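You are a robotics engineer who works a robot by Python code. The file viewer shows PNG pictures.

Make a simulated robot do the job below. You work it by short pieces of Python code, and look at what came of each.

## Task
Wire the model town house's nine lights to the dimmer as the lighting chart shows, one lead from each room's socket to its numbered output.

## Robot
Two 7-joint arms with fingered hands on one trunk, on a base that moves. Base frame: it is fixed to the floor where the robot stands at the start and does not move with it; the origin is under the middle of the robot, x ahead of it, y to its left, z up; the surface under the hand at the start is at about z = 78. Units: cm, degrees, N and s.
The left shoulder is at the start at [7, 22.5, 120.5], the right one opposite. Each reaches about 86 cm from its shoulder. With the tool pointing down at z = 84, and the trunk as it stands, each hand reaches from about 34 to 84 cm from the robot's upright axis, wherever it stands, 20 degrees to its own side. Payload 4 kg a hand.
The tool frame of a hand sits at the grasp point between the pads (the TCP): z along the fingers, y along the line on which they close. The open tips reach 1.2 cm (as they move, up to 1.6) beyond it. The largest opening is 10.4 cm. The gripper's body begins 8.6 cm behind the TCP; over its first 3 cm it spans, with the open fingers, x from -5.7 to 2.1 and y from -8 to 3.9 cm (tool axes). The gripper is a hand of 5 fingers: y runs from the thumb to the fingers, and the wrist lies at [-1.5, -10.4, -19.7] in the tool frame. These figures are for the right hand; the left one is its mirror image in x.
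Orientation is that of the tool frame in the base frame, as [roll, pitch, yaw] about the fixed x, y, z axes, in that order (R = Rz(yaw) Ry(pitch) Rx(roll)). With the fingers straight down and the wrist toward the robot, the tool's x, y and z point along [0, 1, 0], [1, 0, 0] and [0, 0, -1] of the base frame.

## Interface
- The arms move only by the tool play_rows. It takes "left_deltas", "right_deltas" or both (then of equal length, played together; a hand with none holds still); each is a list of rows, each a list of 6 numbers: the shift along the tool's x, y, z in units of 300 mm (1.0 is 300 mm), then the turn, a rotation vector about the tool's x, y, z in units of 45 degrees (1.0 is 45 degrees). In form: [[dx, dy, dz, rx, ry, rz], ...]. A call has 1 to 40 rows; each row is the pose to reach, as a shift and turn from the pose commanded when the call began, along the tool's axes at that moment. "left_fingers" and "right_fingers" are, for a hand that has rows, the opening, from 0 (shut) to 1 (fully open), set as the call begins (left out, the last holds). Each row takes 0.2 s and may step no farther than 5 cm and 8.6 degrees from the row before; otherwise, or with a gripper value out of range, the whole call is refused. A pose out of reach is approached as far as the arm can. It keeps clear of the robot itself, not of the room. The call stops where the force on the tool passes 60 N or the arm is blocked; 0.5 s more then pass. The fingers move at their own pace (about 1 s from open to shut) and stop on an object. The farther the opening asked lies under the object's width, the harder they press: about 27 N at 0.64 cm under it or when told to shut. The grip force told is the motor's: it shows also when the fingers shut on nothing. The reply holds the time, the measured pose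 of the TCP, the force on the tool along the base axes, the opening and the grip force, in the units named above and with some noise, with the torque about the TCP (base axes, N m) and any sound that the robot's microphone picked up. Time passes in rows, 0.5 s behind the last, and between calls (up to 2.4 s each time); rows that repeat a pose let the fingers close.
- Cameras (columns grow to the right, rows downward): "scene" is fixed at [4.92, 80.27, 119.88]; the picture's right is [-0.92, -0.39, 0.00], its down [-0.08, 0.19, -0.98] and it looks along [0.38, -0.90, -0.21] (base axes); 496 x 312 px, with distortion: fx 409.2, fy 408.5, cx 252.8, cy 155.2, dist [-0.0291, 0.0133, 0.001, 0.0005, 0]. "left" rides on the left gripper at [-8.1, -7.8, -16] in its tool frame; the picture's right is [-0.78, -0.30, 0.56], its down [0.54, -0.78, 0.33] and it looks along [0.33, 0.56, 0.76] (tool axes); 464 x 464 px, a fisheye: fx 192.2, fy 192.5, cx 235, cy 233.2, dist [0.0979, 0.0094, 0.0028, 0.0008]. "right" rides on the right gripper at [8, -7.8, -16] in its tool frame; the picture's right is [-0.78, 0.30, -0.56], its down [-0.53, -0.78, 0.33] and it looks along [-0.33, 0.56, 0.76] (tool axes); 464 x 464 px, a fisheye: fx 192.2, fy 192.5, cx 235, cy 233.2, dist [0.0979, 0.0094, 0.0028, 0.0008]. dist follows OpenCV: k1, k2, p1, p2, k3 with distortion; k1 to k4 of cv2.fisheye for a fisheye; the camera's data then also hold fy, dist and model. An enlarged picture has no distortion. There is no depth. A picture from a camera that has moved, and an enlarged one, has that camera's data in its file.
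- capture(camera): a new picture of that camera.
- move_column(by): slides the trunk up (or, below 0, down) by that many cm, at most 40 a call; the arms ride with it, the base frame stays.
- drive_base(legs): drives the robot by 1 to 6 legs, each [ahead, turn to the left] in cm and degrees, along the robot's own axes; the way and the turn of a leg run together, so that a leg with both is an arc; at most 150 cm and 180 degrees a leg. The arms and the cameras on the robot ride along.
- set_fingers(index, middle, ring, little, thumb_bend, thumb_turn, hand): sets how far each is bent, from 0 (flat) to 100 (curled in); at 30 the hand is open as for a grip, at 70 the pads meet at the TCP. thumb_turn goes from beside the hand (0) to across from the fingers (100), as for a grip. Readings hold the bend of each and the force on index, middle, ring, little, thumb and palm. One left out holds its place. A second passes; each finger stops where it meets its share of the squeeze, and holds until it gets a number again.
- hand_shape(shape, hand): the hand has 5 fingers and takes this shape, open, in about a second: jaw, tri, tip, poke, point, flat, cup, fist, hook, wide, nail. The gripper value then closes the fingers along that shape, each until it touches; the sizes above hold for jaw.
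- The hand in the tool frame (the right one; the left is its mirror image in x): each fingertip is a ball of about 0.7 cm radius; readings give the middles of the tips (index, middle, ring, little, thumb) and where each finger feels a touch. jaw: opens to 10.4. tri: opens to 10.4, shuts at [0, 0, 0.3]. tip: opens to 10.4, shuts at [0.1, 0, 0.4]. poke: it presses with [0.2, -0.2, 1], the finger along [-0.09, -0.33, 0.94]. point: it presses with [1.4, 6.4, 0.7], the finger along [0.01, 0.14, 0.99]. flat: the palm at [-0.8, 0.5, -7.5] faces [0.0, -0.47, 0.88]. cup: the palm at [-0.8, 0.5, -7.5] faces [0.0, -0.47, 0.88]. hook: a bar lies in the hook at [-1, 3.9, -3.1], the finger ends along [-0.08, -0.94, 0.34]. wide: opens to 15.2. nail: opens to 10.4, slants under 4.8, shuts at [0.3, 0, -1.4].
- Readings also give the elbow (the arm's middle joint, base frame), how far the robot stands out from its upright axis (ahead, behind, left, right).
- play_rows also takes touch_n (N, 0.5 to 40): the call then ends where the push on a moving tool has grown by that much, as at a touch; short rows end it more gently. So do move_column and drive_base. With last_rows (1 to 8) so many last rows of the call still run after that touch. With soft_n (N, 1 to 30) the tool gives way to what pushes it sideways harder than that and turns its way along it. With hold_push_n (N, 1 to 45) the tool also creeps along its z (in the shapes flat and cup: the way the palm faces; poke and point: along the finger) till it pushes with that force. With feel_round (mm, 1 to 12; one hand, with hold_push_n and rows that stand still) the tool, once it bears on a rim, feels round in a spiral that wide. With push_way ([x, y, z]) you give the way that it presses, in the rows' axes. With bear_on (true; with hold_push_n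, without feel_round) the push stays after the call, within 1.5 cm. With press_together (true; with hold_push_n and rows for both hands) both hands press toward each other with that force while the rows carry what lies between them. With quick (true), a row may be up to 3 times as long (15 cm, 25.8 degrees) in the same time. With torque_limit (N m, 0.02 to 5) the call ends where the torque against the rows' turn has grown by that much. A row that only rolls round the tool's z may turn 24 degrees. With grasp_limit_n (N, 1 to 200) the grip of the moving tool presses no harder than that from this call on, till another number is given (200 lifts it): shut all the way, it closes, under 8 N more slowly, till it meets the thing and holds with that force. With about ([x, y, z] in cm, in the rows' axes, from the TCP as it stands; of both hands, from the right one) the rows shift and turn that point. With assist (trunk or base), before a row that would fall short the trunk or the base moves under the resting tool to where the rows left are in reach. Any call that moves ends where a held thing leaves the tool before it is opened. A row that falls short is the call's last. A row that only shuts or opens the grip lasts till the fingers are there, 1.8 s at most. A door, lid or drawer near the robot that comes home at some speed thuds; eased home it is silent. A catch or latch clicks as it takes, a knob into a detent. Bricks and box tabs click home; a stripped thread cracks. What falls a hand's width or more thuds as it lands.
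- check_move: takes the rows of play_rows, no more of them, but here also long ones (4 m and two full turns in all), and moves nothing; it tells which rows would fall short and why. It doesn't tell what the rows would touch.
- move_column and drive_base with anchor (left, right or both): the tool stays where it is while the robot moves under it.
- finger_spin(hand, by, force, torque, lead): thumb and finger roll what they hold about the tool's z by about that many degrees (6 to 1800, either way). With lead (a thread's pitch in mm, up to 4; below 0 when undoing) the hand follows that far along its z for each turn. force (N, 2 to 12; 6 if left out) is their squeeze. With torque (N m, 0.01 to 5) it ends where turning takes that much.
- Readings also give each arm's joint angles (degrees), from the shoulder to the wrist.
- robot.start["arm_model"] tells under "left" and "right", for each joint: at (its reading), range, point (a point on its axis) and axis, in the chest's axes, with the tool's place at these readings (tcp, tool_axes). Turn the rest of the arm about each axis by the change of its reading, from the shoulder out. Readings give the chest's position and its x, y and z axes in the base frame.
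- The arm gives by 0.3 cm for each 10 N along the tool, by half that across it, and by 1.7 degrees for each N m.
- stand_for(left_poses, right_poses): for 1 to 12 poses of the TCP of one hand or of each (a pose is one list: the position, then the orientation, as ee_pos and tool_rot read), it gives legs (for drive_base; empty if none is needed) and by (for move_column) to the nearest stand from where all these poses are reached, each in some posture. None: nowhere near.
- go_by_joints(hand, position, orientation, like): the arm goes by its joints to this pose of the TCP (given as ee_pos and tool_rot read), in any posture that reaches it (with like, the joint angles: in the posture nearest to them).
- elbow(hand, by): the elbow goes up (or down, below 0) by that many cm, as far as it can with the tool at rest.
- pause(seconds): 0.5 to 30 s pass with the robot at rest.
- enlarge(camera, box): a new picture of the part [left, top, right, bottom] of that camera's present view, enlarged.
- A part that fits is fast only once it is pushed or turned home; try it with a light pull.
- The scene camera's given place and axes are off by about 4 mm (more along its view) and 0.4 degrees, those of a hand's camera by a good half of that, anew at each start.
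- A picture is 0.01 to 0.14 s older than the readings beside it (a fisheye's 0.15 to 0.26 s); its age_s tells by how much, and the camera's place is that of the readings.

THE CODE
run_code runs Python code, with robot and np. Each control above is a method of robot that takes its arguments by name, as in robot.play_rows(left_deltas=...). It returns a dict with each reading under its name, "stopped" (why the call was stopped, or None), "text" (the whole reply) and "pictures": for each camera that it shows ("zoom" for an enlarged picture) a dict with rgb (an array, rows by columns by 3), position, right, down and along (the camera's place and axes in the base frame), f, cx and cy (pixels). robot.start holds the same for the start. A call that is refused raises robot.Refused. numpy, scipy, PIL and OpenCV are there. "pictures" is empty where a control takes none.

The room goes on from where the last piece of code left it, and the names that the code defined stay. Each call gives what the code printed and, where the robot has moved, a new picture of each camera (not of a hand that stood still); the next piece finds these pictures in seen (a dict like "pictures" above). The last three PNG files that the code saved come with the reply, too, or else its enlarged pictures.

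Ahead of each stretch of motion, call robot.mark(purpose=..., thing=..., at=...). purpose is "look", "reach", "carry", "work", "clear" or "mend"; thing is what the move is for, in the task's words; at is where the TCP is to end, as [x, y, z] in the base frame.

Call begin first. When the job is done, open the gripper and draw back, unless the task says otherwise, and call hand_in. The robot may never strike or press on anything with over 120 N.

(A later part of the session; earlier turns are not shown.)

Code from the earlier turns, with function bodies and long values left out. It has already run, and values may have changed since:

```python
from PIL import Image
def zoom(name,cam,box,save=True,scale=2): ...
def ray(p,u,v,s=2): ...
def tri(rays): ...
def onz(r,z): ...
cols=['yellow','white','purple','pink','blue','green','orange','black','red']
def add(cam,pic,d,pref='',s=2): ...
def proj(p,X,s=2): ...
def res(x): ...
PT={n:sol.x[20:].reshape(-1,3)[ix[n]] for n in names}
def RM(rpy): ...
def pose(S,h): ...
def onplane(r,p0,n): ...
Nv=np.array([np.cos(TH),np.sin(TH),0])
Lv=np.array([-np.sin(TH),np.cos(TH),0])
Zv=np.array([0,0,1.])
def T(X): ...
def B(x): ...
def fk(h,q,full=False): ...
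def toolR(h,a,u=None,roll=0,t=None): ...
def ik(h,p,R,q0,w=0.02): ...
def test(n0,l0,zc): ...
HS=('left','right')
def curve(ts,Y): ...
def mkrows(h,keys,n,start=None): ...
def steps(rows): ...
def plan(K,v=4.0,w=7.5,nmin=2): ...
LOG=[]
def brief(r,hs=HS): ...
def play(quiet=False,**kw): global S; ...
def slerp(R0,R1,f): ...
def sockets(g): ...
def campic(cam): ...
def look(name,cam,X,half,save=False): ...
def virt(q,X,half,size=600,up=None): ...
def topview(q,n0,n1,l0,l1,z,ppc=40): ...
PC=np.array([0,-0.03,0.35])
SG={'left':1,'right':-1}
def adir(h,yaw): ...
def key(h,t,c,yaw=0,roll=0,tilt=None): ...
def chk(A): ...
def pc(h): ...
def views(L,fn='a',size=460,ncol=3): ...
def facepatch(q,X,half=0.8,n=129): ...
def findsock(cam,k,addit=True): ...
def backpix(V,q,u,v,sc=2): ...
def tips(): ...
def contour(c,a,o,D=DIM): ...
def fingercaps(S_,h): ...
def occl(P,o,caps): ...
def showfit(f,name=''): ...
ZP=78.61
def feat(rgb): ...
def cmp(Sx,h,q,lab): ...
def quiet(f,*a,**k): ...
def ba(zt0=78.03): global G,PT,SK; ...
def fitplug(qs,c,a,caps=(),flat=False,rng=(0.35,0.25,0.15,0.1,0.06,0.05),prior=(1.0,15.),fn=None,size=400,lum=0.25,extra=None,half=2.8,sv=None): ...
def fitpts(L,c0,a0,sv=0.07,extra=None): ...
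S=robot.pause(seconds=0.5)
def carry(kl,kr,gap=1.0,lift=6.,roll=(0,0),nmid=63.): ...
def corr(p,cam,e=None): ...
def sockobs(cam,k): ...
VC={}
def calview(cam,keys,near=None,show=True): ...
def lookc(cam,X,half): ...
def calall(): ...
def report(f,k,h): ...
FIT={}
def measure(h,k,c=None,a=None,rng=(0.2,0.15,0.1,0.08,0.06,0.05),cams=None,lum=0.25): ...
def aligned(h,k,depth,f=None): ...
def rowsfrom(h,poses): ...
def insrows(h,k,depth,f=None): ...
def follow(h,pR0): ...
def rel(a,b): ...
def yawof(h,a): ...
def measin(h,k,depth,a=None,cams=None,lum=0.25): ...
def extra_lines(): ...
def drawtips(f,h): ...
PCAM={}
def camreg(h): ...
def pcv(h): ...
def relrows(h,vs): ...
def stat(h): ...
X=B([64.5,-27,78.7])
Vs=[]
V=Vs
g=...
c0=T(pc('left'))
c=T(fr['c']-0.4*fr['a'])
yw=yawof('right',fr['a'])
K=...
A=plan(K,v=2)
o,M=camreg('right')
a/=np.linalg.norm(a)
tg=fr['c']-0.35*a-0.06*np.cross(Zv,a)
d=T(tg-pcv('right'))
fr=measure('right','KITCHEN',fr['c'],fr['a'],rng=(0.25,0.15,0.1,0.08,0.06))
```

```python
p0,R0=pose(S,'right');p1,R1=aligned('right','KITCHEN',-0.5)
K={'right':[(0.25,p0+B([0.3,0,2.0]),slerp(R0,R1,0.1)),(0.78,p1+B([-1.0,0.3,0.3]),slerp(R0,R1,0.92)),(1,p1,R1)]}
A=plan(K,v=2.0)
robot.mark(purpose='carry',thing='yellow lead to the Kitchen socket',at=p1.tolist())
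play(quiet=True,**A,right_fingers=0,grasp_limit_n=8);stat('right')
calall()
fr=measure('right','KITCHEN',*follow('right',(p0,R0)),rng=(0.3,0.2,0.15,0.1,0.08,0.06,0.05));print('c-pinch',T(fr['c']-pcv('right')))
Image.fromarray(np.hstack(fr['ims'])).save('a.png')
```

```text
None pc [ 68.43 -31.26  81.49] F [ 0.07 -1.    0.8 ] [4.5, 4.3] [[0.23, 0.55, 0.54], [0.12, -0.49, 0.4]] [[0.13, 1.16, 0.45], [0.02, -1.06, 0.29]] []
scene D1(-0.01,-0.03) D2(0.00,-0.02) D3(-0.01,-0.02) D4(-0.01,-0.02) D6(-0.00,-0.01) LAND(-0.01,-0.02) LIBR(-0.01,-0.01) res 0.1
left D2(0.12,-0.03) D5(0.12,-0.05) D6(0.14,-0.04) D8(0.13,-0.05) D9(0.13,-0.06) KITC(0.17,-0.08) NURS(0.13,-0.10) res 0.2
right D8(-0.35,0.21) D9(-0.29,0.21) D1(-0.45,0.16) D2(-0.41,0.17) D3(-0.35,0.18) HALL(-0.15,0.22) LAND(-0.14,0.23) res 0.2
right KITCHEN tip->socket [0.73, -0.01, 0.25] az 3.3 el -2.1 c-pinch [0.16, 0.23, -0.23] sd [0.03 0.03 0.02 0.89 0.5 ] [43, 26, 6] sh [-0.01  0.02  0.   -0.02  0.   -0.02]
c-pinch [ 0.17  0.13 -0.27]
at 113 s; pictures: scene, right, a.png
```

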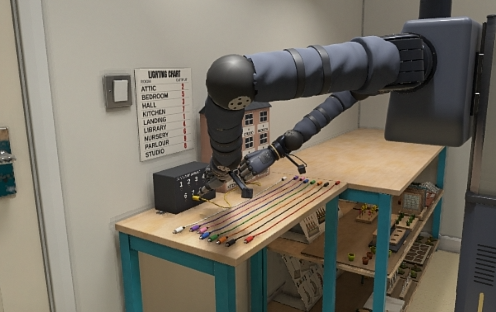

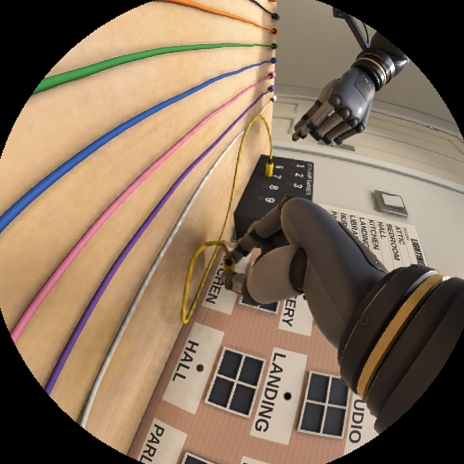

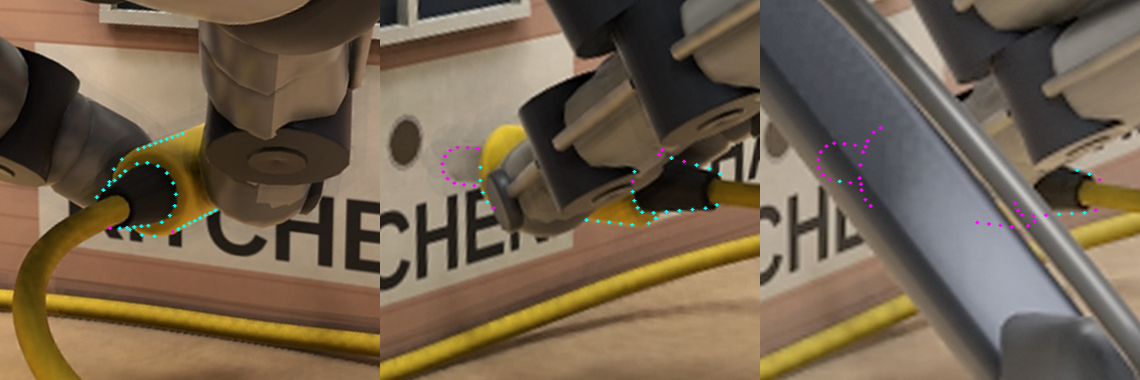

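```python
def rows1(h,k,f=None,end=0.7):
    f=f or FIT[h];p0,R0=pose(S,h);p1,R1=aligned(h,k,-0.3,f)
    P=[(0.5*(p0+p1),slerp(R0,R1,0.55)),(p1,R1),aligned(h,k,-0.12,f)]
    for d in np.linspace(0.04,end,8):
        p,R=aligned(h,k,d,f);P.append((p+Zv*0.12*max(0,d-0.1),R))
    return rowsfrom(h,P+[P[-1]])
robot.mark(purpose='work',thing='yellow lead into the Kitchen socket',at=aligned('right','KITCHEN',0.95)[0].tolist())
play(quiet=True,right_deltas=rows1('right','KITCHEN'),grasp_limit_n=9);stat('right')
quiet(calall);fr=measin('right','KITCHEN',0.38);print('c-pinch',T(fr['c']-pcv('right')))
Image.fromarray(np.hstack(fr['ims'])).save('a.png')
```

```text
None pc [ 69.79 -30.93  81.89] F [-5.8   0.15 -0.4 ] [9.7, 10.2] [[0.19, 0.68, 0.38], [0.14, -0.47, 0.42]] [[0.07, 0.99, 0.37], [-0.03, -1.0, 0.31]] []
right KITCHEN tip->socket [-0.28, 0.0, 0.02] az -2.5 el -4.2 c-pinch [-0.2, 0.1, -0.33] sd [0.03 0.02 0.02 0.6  0.35] [42, 14, 4] sh [-0.   -0.01  0.01  0.02  0.   -0.  ]
c-pinch [-0.08  0.09 -0.29]
at 116 s; pictures: scene, right, a.png
```

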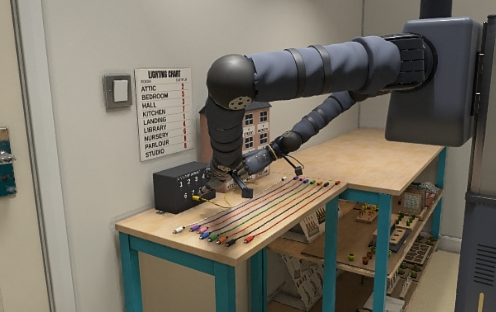

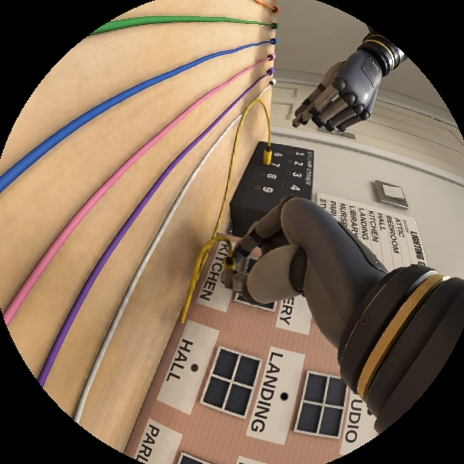

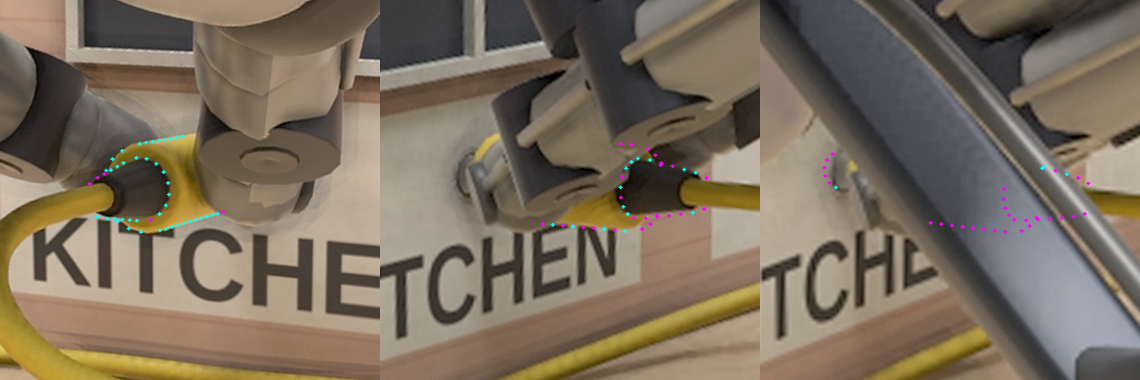

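```python
def measin(h,k,depth,a=None,cams=None,lum=0.25,multi=(0,),show=True):
    cams=cams or [h,'right' if h=='left' else 'left','scene'];a=Nv if a is None else a
    qs=[lookc(cam,SK[k]-1.5*Nv,3.6) for cam in cams];caps=fingercaps(S,'left')+fingercaps(S,'right')
    def ex(c,a_):
        m=c+a_*((SK[k]+0.15*Nv-c)@Nv)/(a_@Nv);return T(m-SK[k])[1:]/0.03
    Fs=[fitplug(qs,SK[k]+a*(depth+m-2.15),a,caps=caps,rng=(0.25,0.15,0.1,0.08,0.06,0.05),size=380,half=2.6,lum=lum,prior=(0.6,6.),extra=ex) for m in multi]
    f=max(Fs,key=lambda f:sum(f['n'][:2])+0.5*sum(f['n'][2:]))
    f['depth']=-T(SK[k]-f['c']-2.15*f['a'])[0];FIT[h]=f
    if show:report(f,k,h)
    return f
fr=measin('right','KITCHEN',0.45,multi=(-0.15,0.05,0.2));print('c-pinch',T(fr['c']-pcv('right')))
Image.fromarray(np.hstack(fr['ims'])).save('a.png')
```

```text
right KITCHEN tip->socket [-0.32, 0.0, 0.03] az -2.9 el -4.2 c-pinch [-0.16, 0.11, -0.33] sd [0.03 0.02 0.02 0.6  0.35] [42, 16, 4] sh [-0.   -0.01  0.01  0.02 -0.    0.01]
c-pinch [-0.05  0.11 -0.3 ]
at 116 s; pictures: a.png
```

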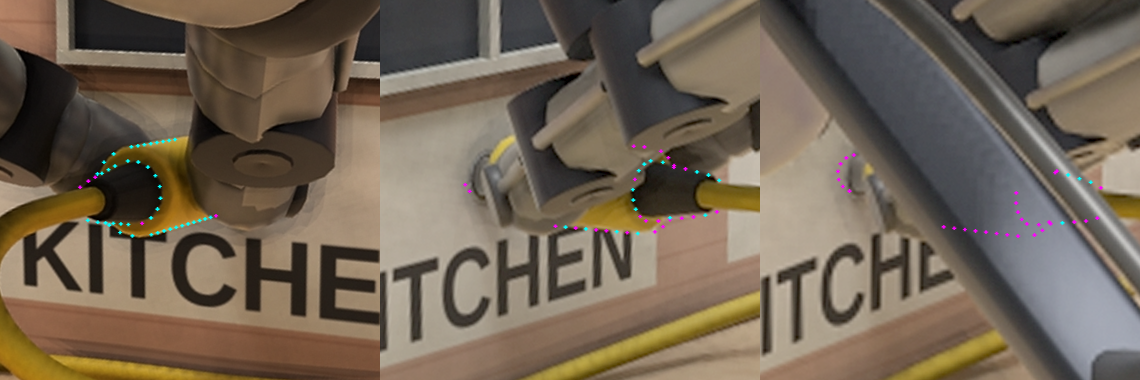

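```python
play(quiet=True,right_deltas=relrows('right',[[0.09,-0.03,-0.04],[0.18,-0.05,-0.08],[0.27,-0.06,-0.1],[0.27,-0.06,-0.1]]),grasp_limit_n=11);stat('right')
quiet(calall);fr=measin('right','KITCHEN',0.45,fr['a']);print('c-pinch',T(fr['c']-pcv('right')))
def rows_back(h,k,f,Fn):
    """open and slide back to the corner between cone and shoulder"""
    rear=T(SK[k])+[f['depth']-3.35,0,0];rear[1:]=0.5*rear[1:]+0.5*T(f['c']-1.2*f['a'])[1:]
    d=rear-[0.66,0,0.02]-T(pcv(h));d[0]-=0.06*Fn
    return relrows(h,[[-0.055*Fn,0,0],[-0.055*Fn,0,0]]+[d*w+np.array([-0.055*Fn,0,0])*(1-w) for w in(0.3,0.7,1)])
Fn=-T(S['right_mean force'])[0]
play(quiet=True,right_deltas=rows_back('right','KITCHEN',fr,Fn),right_fingers=0.15);stat('right')
quiet(calall);fr=measin('right','KITCHEN',fr['depth']);print('rear-pinch',T(fr['c']-1.2*fr['a']-pcv('right')))
Image.fromarray(np.hstack(fr['ims'])).save('a.png')
```

```text
None pc [ 69.74 -31.08  81.67] F [-7.71  1.25  0.8 ] [11.9, 12.1] [[0.09, 0.66, 0.3], [0.16, -0.52, 0.39]] [[0.07, 0.99, 0.37], [-0.03, -1.0, 0.31]] []
right KITCHEN tip->socket [-0.4, 0.01, -0.01] az -2.1 el -1.6 c-pinch [-0.03, 0.23, -0.17] sd [0.03 0.02 0.02 0.58 0.38] [39, 18, 4] sh [-0.01  0.01  0.   -0.02 -0.    0.  ]
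c-pinch [-0.05  0.12 -0.26]
Traceback (most recent call last):
  File "code73", line 9, in <module>
    Fn=-T(S['right_mean force'])[0]
          ~^^^^^^^^^^^^^^^^^^^^
KeyError: 'right_mean force'
at 117 s; pictures: scene, 2197_zoom.png, 2198_zoom.png, 2199_zoom.png
```

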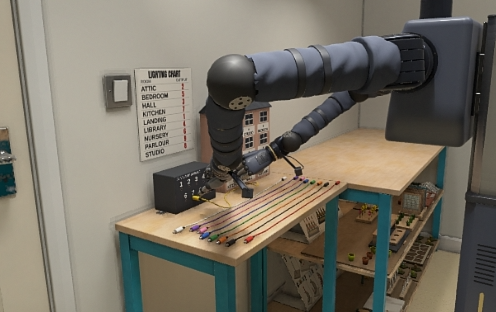

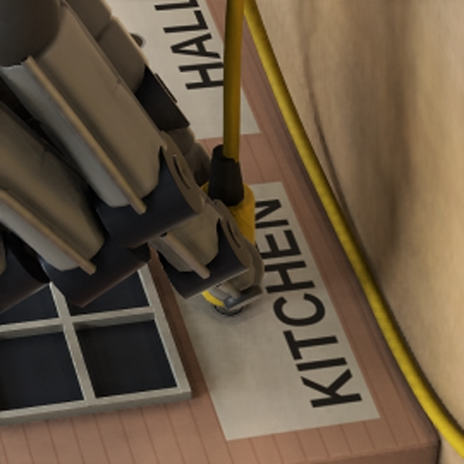

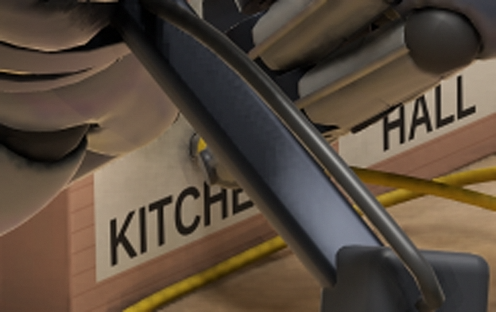

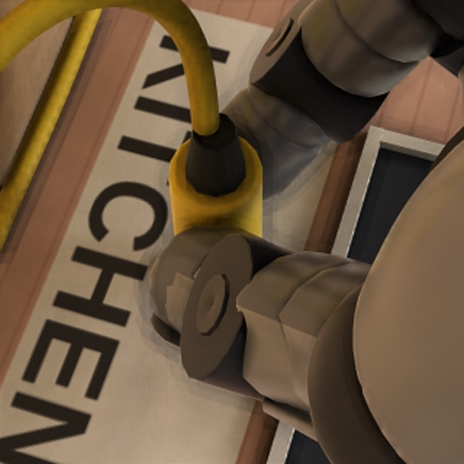

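```python
def Fof(h):return T(S.get(h+'_mean force',S[h+'_wrist_force']))
play(quiet=True,right_deltas=relrows('right',[[0.05,0,0.01],[0.15,0.01,0.03],[0.28,0.02,0.05],[0.42,0.03,0.07],[0.55,0.03,0.08],[0.55,0.03,0.08],[0.55,0.03,0.08]]),grasp_limit_n=17);stat('right')
quiet(calall);fr=measin('right','KITCHEN',0.7,multi=(-0.15,0.2));print('c-pinch',T(fr['c']-pcv('right')))
Image.fromarray(np.hstack(fr['ims'])).save('a.png')
```

```text
None pc [ 70.23 -30.99  81.69] F [-8.28  0.54  0.37] [17.3, 16.7] [[0.11, 0.59, 0.47], [0.15, -0.45, 0.36]] [[0.07, 0.99, 0.37], [-0.03, -1.0, 0.31]] ['heard: snap']
right KITCHEN tip->socket [-0.86, 0.0, 0.01] az -1.4 el -0.3 c-pinch [-0.06, 0.12, -0.26] sd [0.03 0.02 0.02 0.64 0.36] [43, 29, 4] sh [-0.01  0.    0.    0.   -0.    0.  ]
c-pinch [-0.08  0.1  -0.27]
at 118 s; pictures: scene, right, a.png
```

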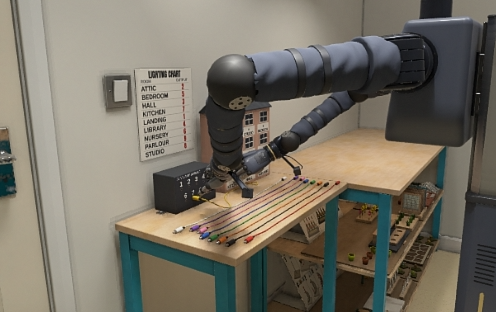

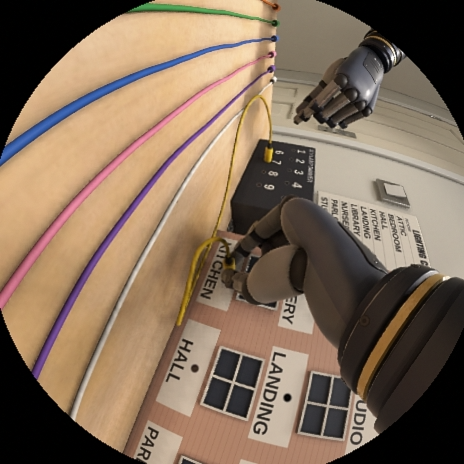

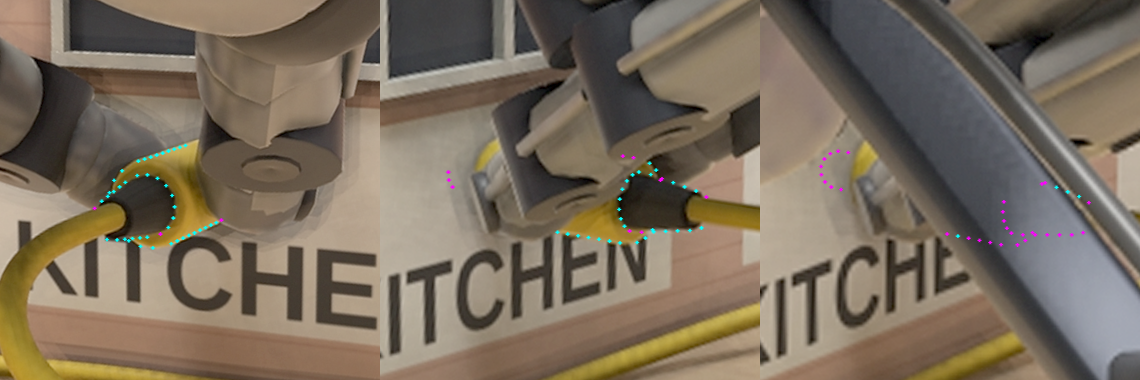

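```python
PL={c:{'left':(PT['JL_'+c]+2.2*Lv,Lv.copy()),'right':(PT['JR_'+c]-2.2*Lv,-Lv)} for c in cols}
for c in cols:
    for h in HS:PL[c][h][0][2]=ZP
OPEN=0.145
def pre(h,c,dz=2.1):
    X,a=PL[c][h];a=a.copy();a[2]=0;a/=np.linalg.norm(a);x=T(X-0.45*a);return np.array([x[0],x[1],78.85+dz]),yawof(h,a)
def toplugs(c,release=HS):
    K={}
    for h in HS:
        c0=T(pc(h));R0=pose(S,h)[1];e,yw=pre(h,c);y0=np.degrees(np.arctan2(R0[:,2]@Nv,SG[h]*R0[:,2]@Lv))
        Rend=toolR(h,adir(h,yw));ks=[]
        def kk(t,x,w):R=slerp(R0,Rend,w);return (t,B(x)-R@PC,R)
        if h in release:
            ks+=[kk(0.1,c0+[-0.45,0,0],0),kk(0.28,c0+[-3.2,0,1.6],0.04)]
        ks+=[kk(0.66,[min(0.4*c0[0]+0.6*e[0]-1.5,63.5),0.38*c0[1]+0.62*e[1],max(85.5,0.45*c0[2]+0.55*e[2]+2.5)],0.6),kk(1,e,1)]
        K[h]=ks
    return K
def atplugs(c,lum=0.25,show=True):
    quiet(calall);caps=fingercaps(S,'left')+fingercaps(S,'right');ims=[]
    for h in HS:
        X,a=PL[c][h];qs=[lookc(h,X,3.8),lookc('scene',X,4.5)]
        f=fitplug(qs,X,a,caps=caps,flat=True,size=330,lum=lum,rng=(0.45,0.3,0.2,0.1,0.08,0.06));PL[c][h]=(f['c'],f['a']);FIT[h]=f
        showfit(f,h);print('   sh',f['sh'],'moved',T(f['c']-X),'vc',VC[h][1]);ims+=f['ims']
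    Image.fromarray(np.hstack(ims)).save('a.png')
K=toplugs('white',release=('right',));A=plan(K,v=4.2,w=8.3)
if chk(A):
    robot.mark(purpose='reach',thing='plugs of the white lead',at=K['right'][-1][1].tolist())
    play(quiet=True,**A,left_fingers=OPEN,right_fingers=OPEN);print(S['stopped'],extra_lines())
    atplugs('white',lum=0.6)
```

```text
20 rows; every row is in reach
None []
left c [61.95  7.4  78.62] az 90.8 el 0.1 sd [0.03 0.04 0.01 0.38 0.24] [54, 47] 0.29
   sh [-0.01 -0.03 -0.   -0.06] moved [-0.01  0.65  0.01] vc 0.025
right c [ 62.48 -51.19  78.61] az -89.1 el 0.2 sd [0.03 0.07 0.01 0.36 0.23] [47, 47] 0.17
   sh [ 0.01  0.   -0.03 -0.01] moved [ 0.1   0.59 -0.  ] vc 0.025
at 123 s; pictures: scene, right, left, a.png
```

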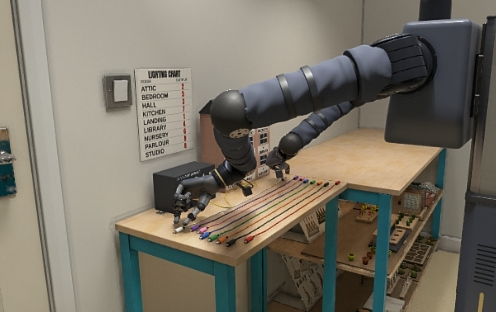

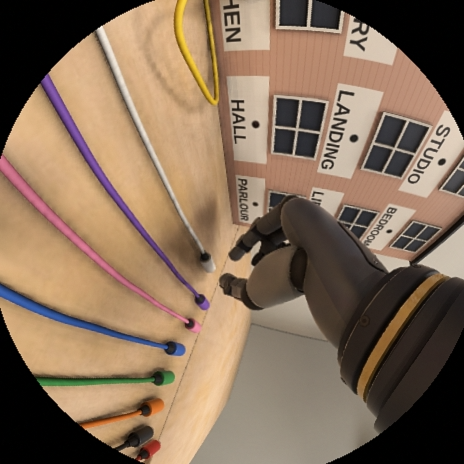

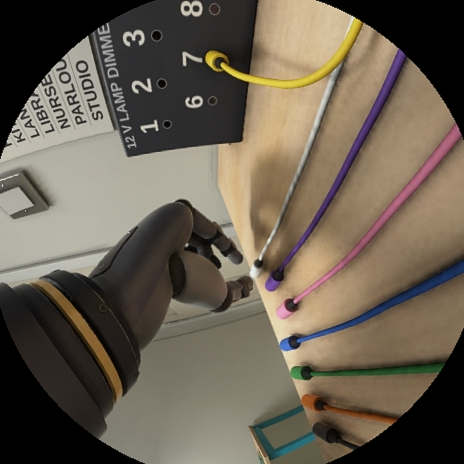

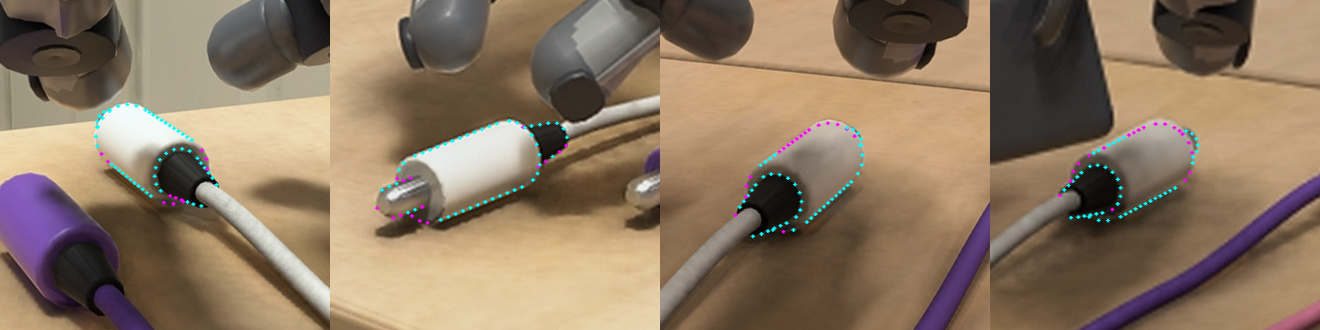

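```python
ZC={'left':78.85,'right':78.86}
def grasp(c,sweep=(0,0),back=0.4):
    kw={}
    for h,sw in zip(HS,sweep):
        X,a=PL[c][h];a=a.copy();a[2]=0;a/=np.linalg.norm(a);p0,R0=pose(S,h);off=pcv(h)-pc(h)
        yv=toolR(h,a)[:,1];R1=toolR(h,a)
        g=X-back*a;g[2]=ZC[h];c0=pcv(h)
        if sw:pts=[g+yv*0.25+Zv*1.5,g+yv*0.25+Zv*0.8,g+yv*0.27+Zv*0.38,g+yv*(0.27+sw*0.5)+Zv*0.16,g+yv*(0.27+sw)]
        else:pts=[g+yv*0.08+Zv*z for z in(1.6,0.95,0.45,0.12,0)]
        pts[0]=0.3*c0+0.7*pts[0]
        kw[h+'_deltas']=rowsfrom(h,[(x-off-R@PC,R) for x,R in zip(pts,[slerp(R0,R1,0.6)]+[R1]*4)])
    play(quiet=True,**kw)
    for h in HS:stat(h)
def shut():
    play(quiet=True,left_deltas=[[0]*6]*4,right_deltas=[[0]*6]*4,left_fingers=0,right_fingers=0,grasp_limit_n=5)
    for h in HS:stat(h)
def held(c,lum=0.25):
    quiet(calall);caps=fingercaps(S,'left')+fingercaps(S,'right');ims=[]
    for h in HS:
        R=pose(S,h)[1];a=R[:,2].copy();a[2]=0;a/=np.linalg.norm(a);pv=pcv(h);X=pv+0.4*a;X[2]=ZP
        f=fitplug([lookc(h,X,3.8),lookc('scene',X,4.5)],X,a,caps=caps,flat=True,size=330,lum=lum,prior=(0.4,5.),rng=(0.25,0.15,0.1,0.08,0.06));FIT[h]=f
        d=f['c']-pv;print(h,'ahead %.2f side %.2f up %.2f'%(d@a,d@R[:,1],d[2]),'yaw diff %.1f'%(yawof(h,f['a'])-yawof(h,a)),f['n']);ims+=f['ims']
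    Image.fromarray(np.hstack(ims)).save('a.png')
grasp('white')
if max(Fof(h)[2] for h in HS)<5 and not S['stopped']:shut()
held('white',0.6)
```

```text
None pc [62.22  7.13 79.12] F [ 0.48 -0.43 -0.6 ] [0.1, 0.0] [] [[-0.02, 1.35, 0.37], [-0.02, -1.52, 0.27]] []
None pc [ 62.67 -50.69  78.83] F [-0.25 -0.35  1.2 ] [0.9, 0.0] [[0.33, 1.67, 1.21]] [[0.12, 1.53, 0.38], [-0.03, -1.47, 0.28]] []
None pc [62.23  7.1  79.16] F [0.08 0.01 0.48] [4.9, 4.6] [[-0.23, 0.48, 0.43], [-0.26, -0.66, 0.54]] [[-0.06, 0.96, 0.49], [0.0, -1.19, 0.26]] []
None pc [ 62.74 -50.7   78.75] F [ 0.25 -0.26  2.39] [6.6, 4.4] [[0.17, 0.73, 0.68], [0.11, -0.61, 0.44]] [[0.16, 1.1, 0.47], [-0.06, -1.17, 0.32]] []
left ahead 0.31 side -0.13 up -0.47 yaw diff 2.1 [34, 27]
right ahead 0.28 side 0.06 up -0.22 yaw diff 2.0 [31, 13]
at 126 s; pictures: scene, right, left, a.png
```

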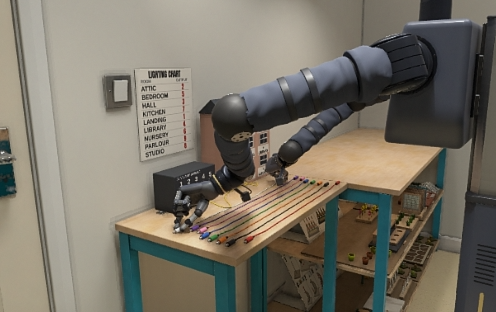

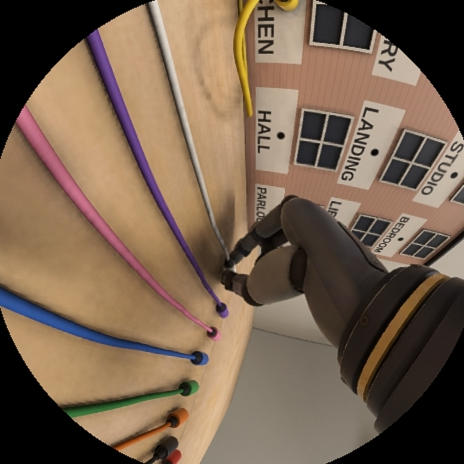

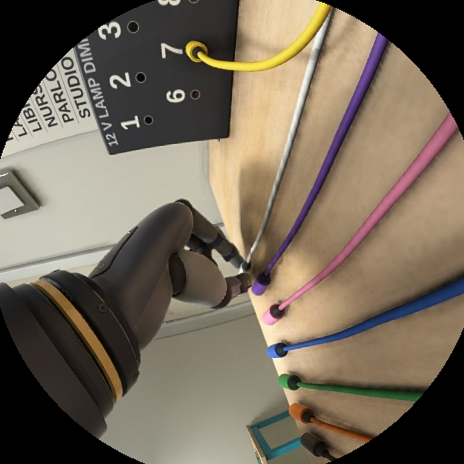

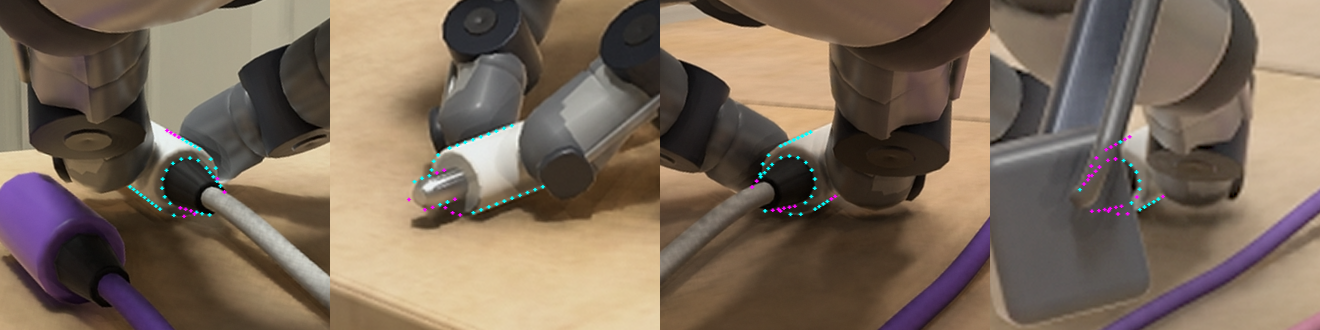

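```python
robot.mark(purpose='mend',thing='left plug of the white lead',at=(pose(S,'left')[0]-0.25*Zv).tolist())
play(quiet=True,left_deltas=relrows('left',[[0,0,-0.05],[0,-0.05,-0.2],[0,-0.08,-0.3]]),left_fingers=0.135);stat('left')
print(T(pcv('left')))
def touching(h):return max(S[h+'_finger forces'][0],S[h+'_finger forces'][4])>0.35
if not touching('left'):
    play(quiet=True,left_deltas=relrows('left',[[0,0,-0.13],[0,0,-0.13]]));stat('left')
play(quiet=True,left_deltas=[[0]*6]*4,left_fingers=0,grasp_limit_n=5);stat('left')
held('white',0.6)
```

```text
None pc [62.33  6.89 78.93] F [-0.26  0.97  1.8 ] [0.1, 0.5] [[-0.33, -1.92, 1.26]] [[-0.02, 1.31, 0.39], [0.04, -1.6, 0.3]] []
[62.35  6.92 78.84]
None pc [62.33  6.85 78.96] F [0.16 0.16 1.68] [7.0, 4.9] [[-0.31, 0.82, 0.77], [-0.18, -0.62, 0.37]] [[-0.16, 1.15, 0.51], [0.02, -1.07, 0.28]] []
left ahead 0.40 side -0.01 up -0.24 yaw diff 0.7 [28, 27]
right ahead 0.27 side 0.02 up -0.22 yaw diff -0.3 [29, 15]
at 129 s; pictures: scene, a.png
```

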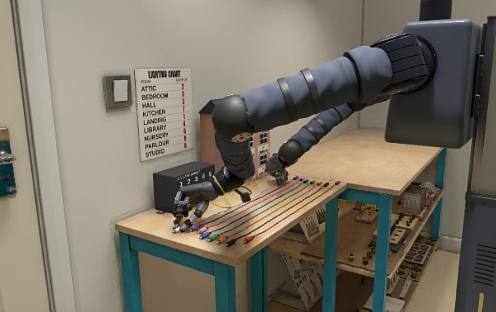

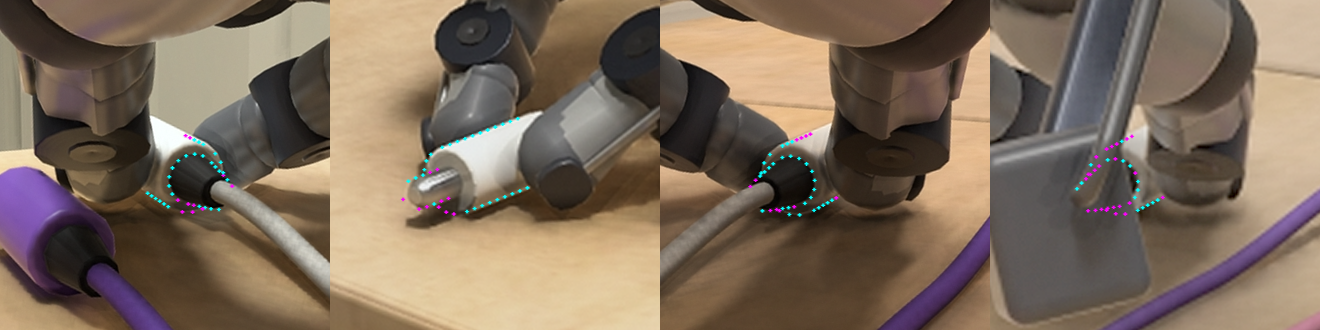

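```python
CT={}
def carry(kl,kr,roll=(0,0),gap=0.7,lift=6.,nmid=63.):
    K={}
    for h,k,ro in zip(HS,(kl,kr),roll):
        c0=T(pc(h));R0=pose(S,h)[1];f=FIT[h];ct=R0.T@(f['c']-pcv(h));CT[h]=(ct,R0.T@f['a'])
        R1=toolR(h,Nv,roll=ro);e=T(SK[k]-(2.15+gap)*Nv-R1@ct)-[0,0,0.0]
        e=e+T(pc(h)-pcv(h))*1.0   # same reading offset as at the start
        y0=np.degrees(np.arctan2(R0[:,2]@Nv,SG[h]*R0[:,2]@Lv))
        zm=max(c0[2]+lift,0.35*c0[2]+0.65*e[2]+1.5)
        K[h]=[key(h,0.18,[c0[0]+0.2,c0[1]-SG[h]*0.4,c0[2]+3],y0+3),
              key(h,0.56,[min(nmid,0.5*c0[0]+0.5*e[0]),0.45*c0[1]+0.55*e[1],zm],55,roll=ro*.5),
              key(h,0.84,[e[0]-2.0,e[1]+0.06*(c0[1]-e[1]),e[2]+0.5],86,roll=ro*.95),key(h,1,e,90,roll=ro)]
    return K
def infront(kl,kr,lum=0.25,hs=HS):
    quiet(calall);ims=[]
    for h,k in zip(HS,(kl,kr)):
        if h not in hs:continue
        R=pose(S,h)[1];pv=pcv(h)
        f=measure(h,k,pv+R@CT[h][0],R@CT[h][1],rng=(0.25,0.15,0.1,0.08,0.06,0.05),lum=lum)
        u=np.cross(R[:,1],f['a'])*SG[h];d=f['c']-pv;print('    ahead %.2f up %.2f'%(d@f['a'],d@u),{c:VC[c][1] for c in VC});ims.append(np.hstack(f['ims']))
    Image.fromarray(np.vstack(ims)).save('a.png')
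def docarry(c,kl,kr,lum=0.25,**kw):
    K=carry(kl,kr,**kw);A=plan(K,v=3.8,w=8.3)
    if chk(A):
        robot.mark(purpose='carry',thing='%s lead to output %s and the %s socket'%(c,kl[1],kr.capitalize()),at=K['right'][-1][1].tolist())
        play(quiet=True,**A,left_fingers=0,right_fingers=0,grasp_limit_n=8)
        for h in HS:stat(h)
        infront(kl,kr,lum)
docarry('white','D6','NURSERY',0.6,roll=(12,0))
```

```text
22 rows; every row is in reach
None pc [68.1  -6.16 81.07] F [ 0.2   0.03 -0.3 ] [3.9, 3.8] [[-0.24, 0.59, 0.44], [-0.22, -0.6, 0.41]] [[-0.1, 1.0, 0.4], [-0.04, -1.24, 0.28]] []
None pc [ 68.45 -30.87  89.95] F [-1.09 -0.18 -0.1 ] [3.3, 3.4] [[0.28, 0.61, 0.55], [0.2, -0.49, 0.42]] [[0.16, 1.1, 0.47], [-0.06, -1.17, 0.32]] []
left D6 tip->socket [0.93, 0.14, 0.22] az -3.5 el -0.1 c-pinch [0.27, -0.18, -0.07] sd [0.03 0.03 0.02 0.67 0.31] [39, 29, 4] sh [ 0.01  0.01  0.   -0.02 -0.    0.01]
    ahead 0.36 up -0.22 {'scene': 0.035, 'left': 0.025, 'right': 0.025}
right NURSERY tip->socket [0.69, -0.08, 0.32] az 0.8 el -1.7 c-pinch [0.17, 0.0, -0.39] sd [0.02 0.03 0.02 0.97 0.58] [37, 33, 19] sh [ 0.    0.02 -0.01 -0.01  0.01 -0.01]
    ahead 0.33 up -0.33 {'scene': 0.035, 'left': 0.025, 'right': 0.025}
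at 134 s; pictures: scene, right, left, a.png
```

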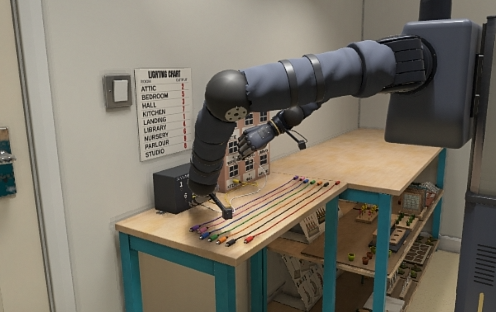

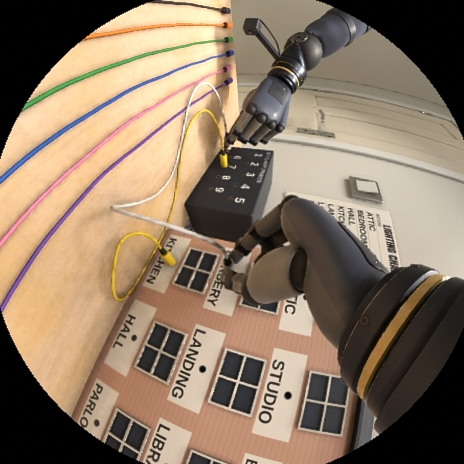

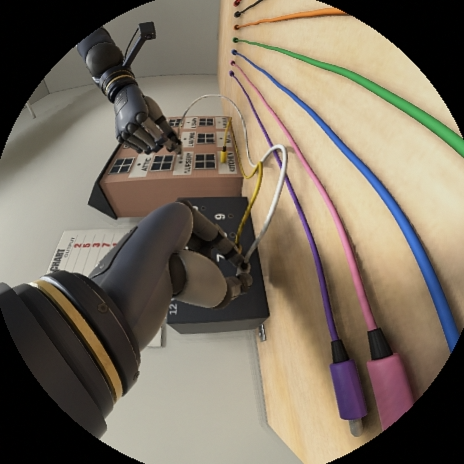

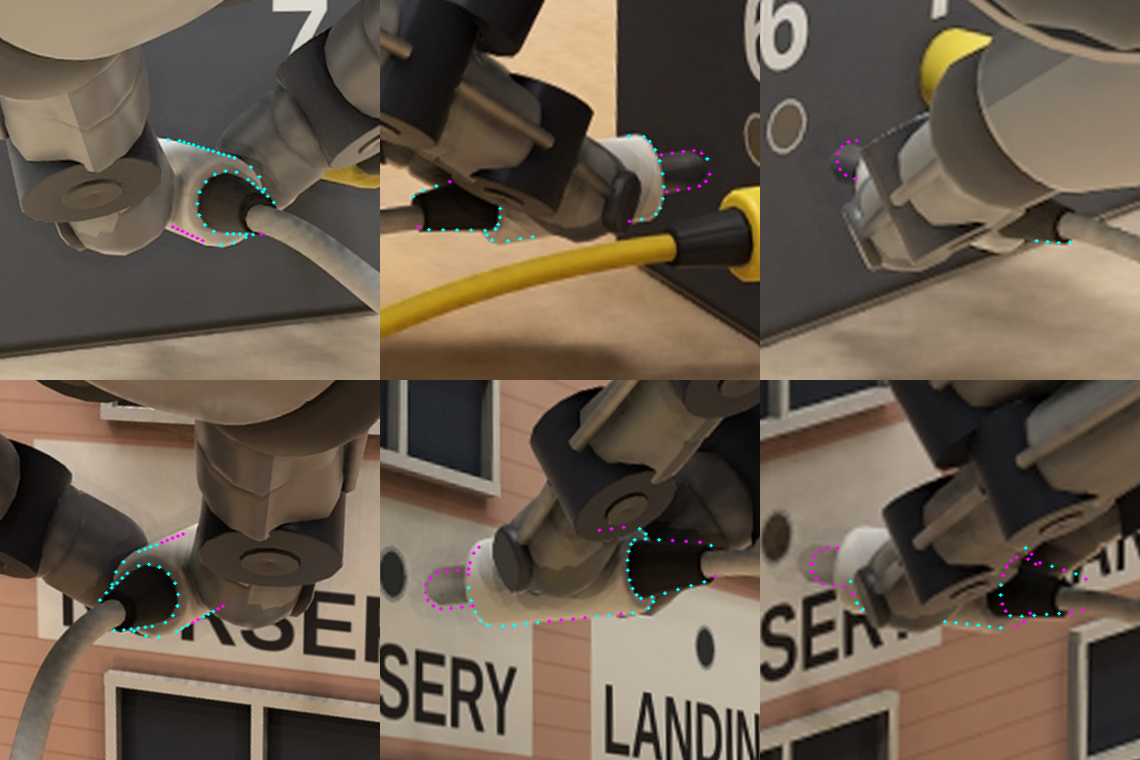

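```python
def rows_enter(h,k,end=0.27):
    f=FIT[h];p0,R0=pose(S,h);p1,R1=aligned(h,k,-0.35,f)
    P=[(0.5*(p0+p1),slerp(R0,R1,0.55)),(p1,R1)]+[aligned(h,k,d,f) for d in(-0.2,-0.05,0.07,0.18,end)]
    return rowsfrom(h,P)
def inview(kl,kr,depth,lum=0.25,hs=HS,multi=(0,)):
    quiet(calall);ims=[]
    for h,k in zip(HS,(kl,kr)):
        if h not in hs:continue
        f=measin(h,k,depth,lum=lum,multi=multi);R=pose(S,h)[1];u=np.cross(R[:,1],f['a'])*SG[h];d=f['c']-pcv(h);f['ahead']=d@f['a'];f['up']=d@u
        print('    ahead %.2f up %.2f'%(f['ahead'],f['up']));ims.append(np.hstack(f['ims']))
    Image.fromarray(np.vstack(ims)).save('a.png')
def enter(c,kl,kr,lum=0.25,hs=HS):
    robot.mark(purpose='work',thing='%s lead into output %s and the %s socket'%(c,kl[1],kr.capitalize()),at=aligned(hs[-1],kr if hs[-1]=='right' else kl,0.95)[0].tolist())
    play(quiet=True,**{h+'_deltas':rows_enter(h,k) for h,k in zip(HS,(kl,kr)) if h in hs})
    quiet(calall);ims=[]
    for h,k in zip(HS,(kl,kr)):
        if h not in hs:continue
        stat(h);f=measure(h,k,SK[k]+(0.18-2.15)*Nv,Nv,rng=(0.25,0.15,0.1,0.08,0.06,0.05),lum=lum);f['depth']=-T(SK[k]-f['c']-2.15*f['a'])[0];ims.append(np.hstack(f['ims']))
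    Image.fromarray(np.vstack(ims)).save('a.png')
enter('white','D6','NURSERY',0.6)
```

```text
stopped in row 7 (right hand): the held thing left the tool; the commanded pose is now the measured one pc [69.15 -6.45 81.34] F [-1.59  0.44  0.5 ] [4.1, 4.1] [[-0.13, 0.52, 0.6], [-0.17, -0.51, 0.52]] [[-0.11, 1.0, 0.54], [-0.14, -1.16, 0.33]] ['stopped in row 7 (right hand): the held thing left the tool; the commanded pose is now the measured one']
left D6 tip->socket [-0.24, 0.04, -0.03] az 3.8 el 4.1 c-pinch [0.4, -0.07, -0.25] sd [0.03 0.03 0.02 0.58 0.33] [22, 27, 16] sh [ 0.    0.   -0.    0.   -0.02 -0.  ]
stopped in row 7 (right hand): the held thing left the tool; the commanded pose is now the measured one pc [ 69.34 -31.01  90.28] F [ 0.18 -0.48 -0.5 ] [0.0, 0.0] [] [[0.01, 0.58, 0.5], [-0.02, -0.5, 0.27]] ['stopped in row 7 (right hand): the held thing left the tool; the commanded pose is now the measured one']
right NURSERY tip->socket [-0.38, 0.37, 0.06] az -4.1 el 0.2 c-pinch [0.35, -0.12, -0.52] sd [0.03 0.03 0.02 0.92 0.64] [12, 11, 19] sh [-0.    0.01  0.   -0.   -0.01 -0.01]
at 137 s; pictures: scene, right, left, a.png
```

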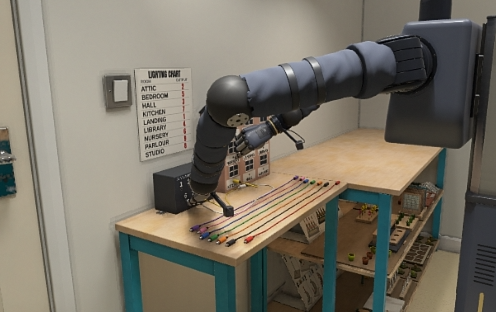

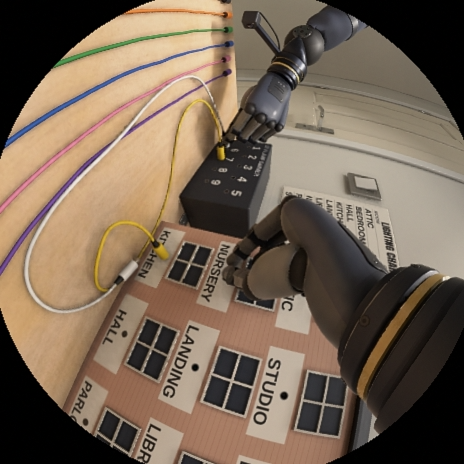

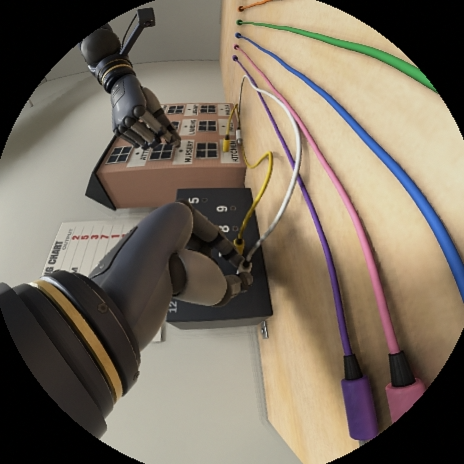

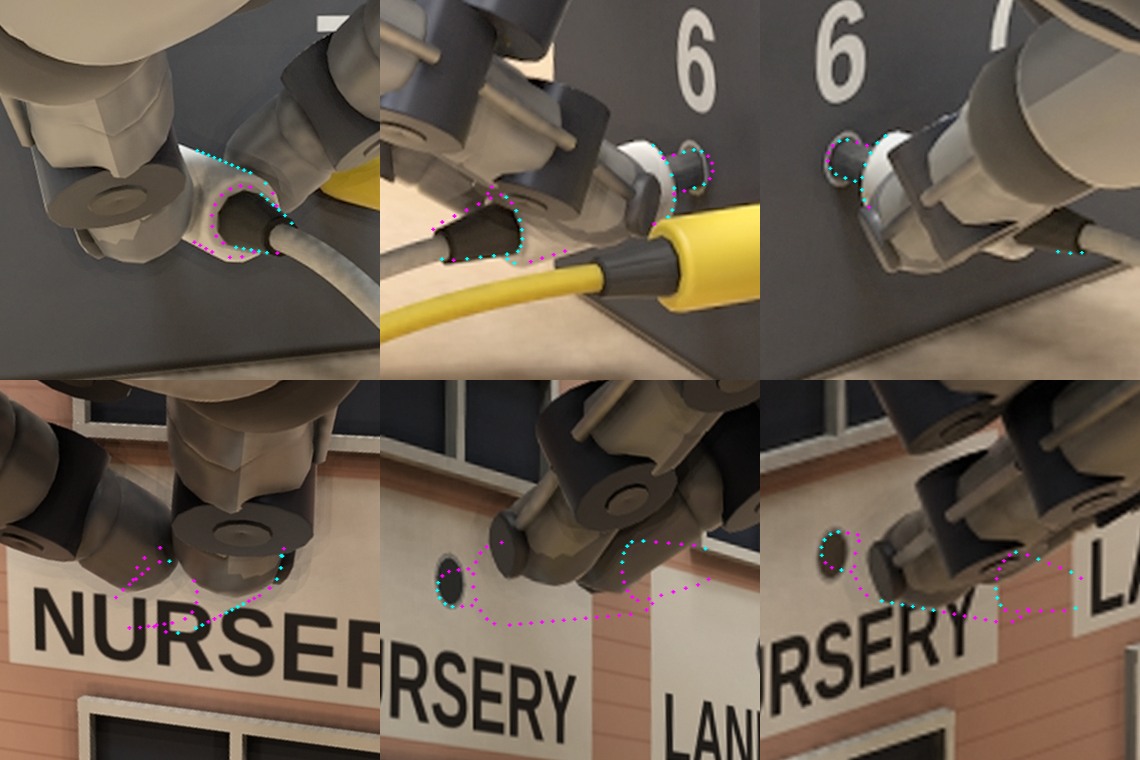

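```python
print('right pinch - socket',T(pcv('right')-SK['NURSERY']),'expected',[-2.15+0.27-0.33,0,0.33])
print('left pinch - socket',T(pcv('left')-SK['D6']))
calall()
for L in LOG[-2:]:print(L['t'],L['right_finger forces'],L['right_bend'],L['right_joint angles'],L['chest position'],L['right_ee_pos'],L['right_tool_rot'])
X=B([67,-33,79]);ims=[];Vs=[]
for cam in('left','right','scene'):
    q=lookc(cam,X,9);V=virt(q,X,6.5,450);Vs.append(V);ims.append((255*(V['rgb']/255.)**0.8).astype(np.uint8))
Image.fromarray(np.hstack(ims)).save('a.png')
```

```text
right pinch - socket [-2.04 -0.03  0.5 ] expected [-2.21, 0, 0.33]
left pinch - socket [-2.27 -0.17  0.16]
scene D1(-0.00,-0.03) D2(0.00,-0.02) HALL(-0.03,-0.00) PARL(-0.03,0.01) NURS(-0.02,-0.04) LIBR(-0.01,-0.01) res 0.2
left D5(0.06,-0.08) D8(0.08,-0.05) D9(0.08,-0.07) HALL(0.21,-0.17) PARL(0.33,-0.20) NURS(0.03,-0.14) LAND(0.11,-0.19) LIBR(0.22,-0.24) res 0.4
right D5(-0.15,0.15) D8(-0.16,0.16) D9(-0.15,0.15) D1(-0.16,0.16) D2(-0.17,0.16) D3(-0.15,0.16) HALL(-0.14,0.12) LAND(-0.15,0.12) STUD(-0.16,0.13) res 0.1
134.2 [3.3, 0.0, 0.0, 0.0, 3.4, 0.0] [66.0, 98.0, 99.0, 100.0, 67.0, 100.0] [92.5, 27.1, -123.1, 91.6, 2.3, -13.4, 34.6] [-0.13, -25.77, 120.28] [62.19, -41.62, 90.18] [-179.9, 49.6, 170.7]
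137.0 [0.0, 0.0, 0.0, 0.0, 0.0, 0.1] [68.0, 93.0, 95.0, 96.0, 70.0, 100.0] [91.7, 26.8, -121.9, 90.3, 1.5, -14.2, 34.2] [-0.14, -25.78, 120.28] [63.04, -41.9, 90.5] [179.9, 51.2, 169.8]
at 137 s; pictures: a.png
```

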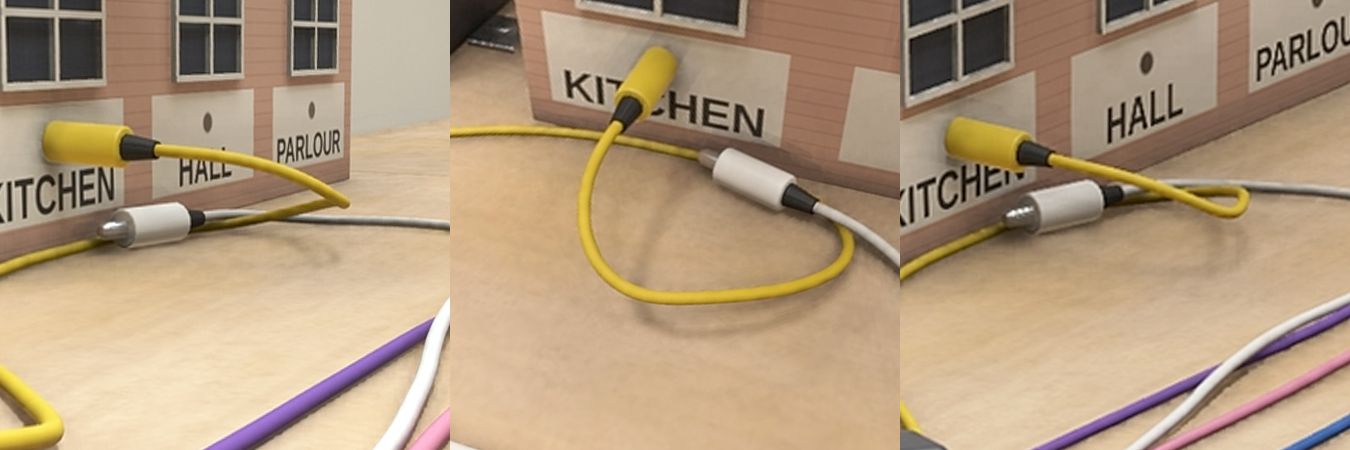

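```python
def push(hk,lum=0.25,F0=None):
    """from the mouth to the snap; hk: {hand: socket}"""
    kw={};kw2={}
    for h,k in hk.items():
        f=FIT[h];a=T(f['a']);cor=np.array([0,np.clip(a[1]*2.2,-.2,.2),np.clip(a[2]*2.2,-.2,.2)])
        F=max(0,-Fof(h)[0]);go=np.clip((7.3-F)*0.125,0.3,0.85)
        kw[h+'_deltas']=relrows(h,[cor*min(1,w*2.5)+np.array([go,0,0.06])*w for w in(0.1,0.25,0.42,0.6,0.8,1)])
    play(quiet=True,**kw,grasp_limit_n=12)
    for h in hk:stat(h)
    if S['stopped'] or min(min(S[h+'_finger forces'][0],S[h+'_finger forces'][4]) for h in hk)<5:return False
    for h in hk:
        Fh=Fof(h);go=np.clip(0.6+(7.5+Fh[0])*0.1,0.5,0.9)
        kw2[h+'_deltas']=relrows(h,[np.array([go,np.clip(Fh[1]*0.03,-.06,.06),0.07+np.clip(Fh[2]*0.03,-.06,.06)])*w for w in(0.12,0.32,0.55,0.78,1)])
    play(quiet=True,**kw2,grasp_limit_n=17)
    for h in hk:stat(h)
    return True
robot.mark(purpose='work',thing='white lead into output 6',at=aligned('left','D6',0.95)[0].tolist())
push({'left':'D6'},0.6)
inview('D6',None,0.9,0.6,hs=('left',),multi=(0,-0.35))
```

```text
stopped in row 1 (right hand): the held thing left the tool; the commanded pose is now the measured one pc [69.17 -6.44 81.32] F [-0.15 -0.33 -0.5 ] [5.3, 5.1] [[-0.23, 0.46, 0.54], [-0.21, -0.6, 0.4]] [[-0.11, 1.04, 0.39], [0.04, -1.11, 0.37]] ['stopped in row 1 (right hand): the held thing left the tool; the commanded pose is now the measured one']
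left D6 tip->socket [-0.58, -0.01, 0.03] az -0.1 el -2.0 c-pinch [0.71, 0.11, -0.06] sd [0.04 0.03 0.02 0.83 0.51] [9, 12, 3] sh [-0.    0.01 -0.    0.   -0.   -0.  ]
    ahead 0.68 up -0.02
at 138 s; pictures: scene, a.png
```

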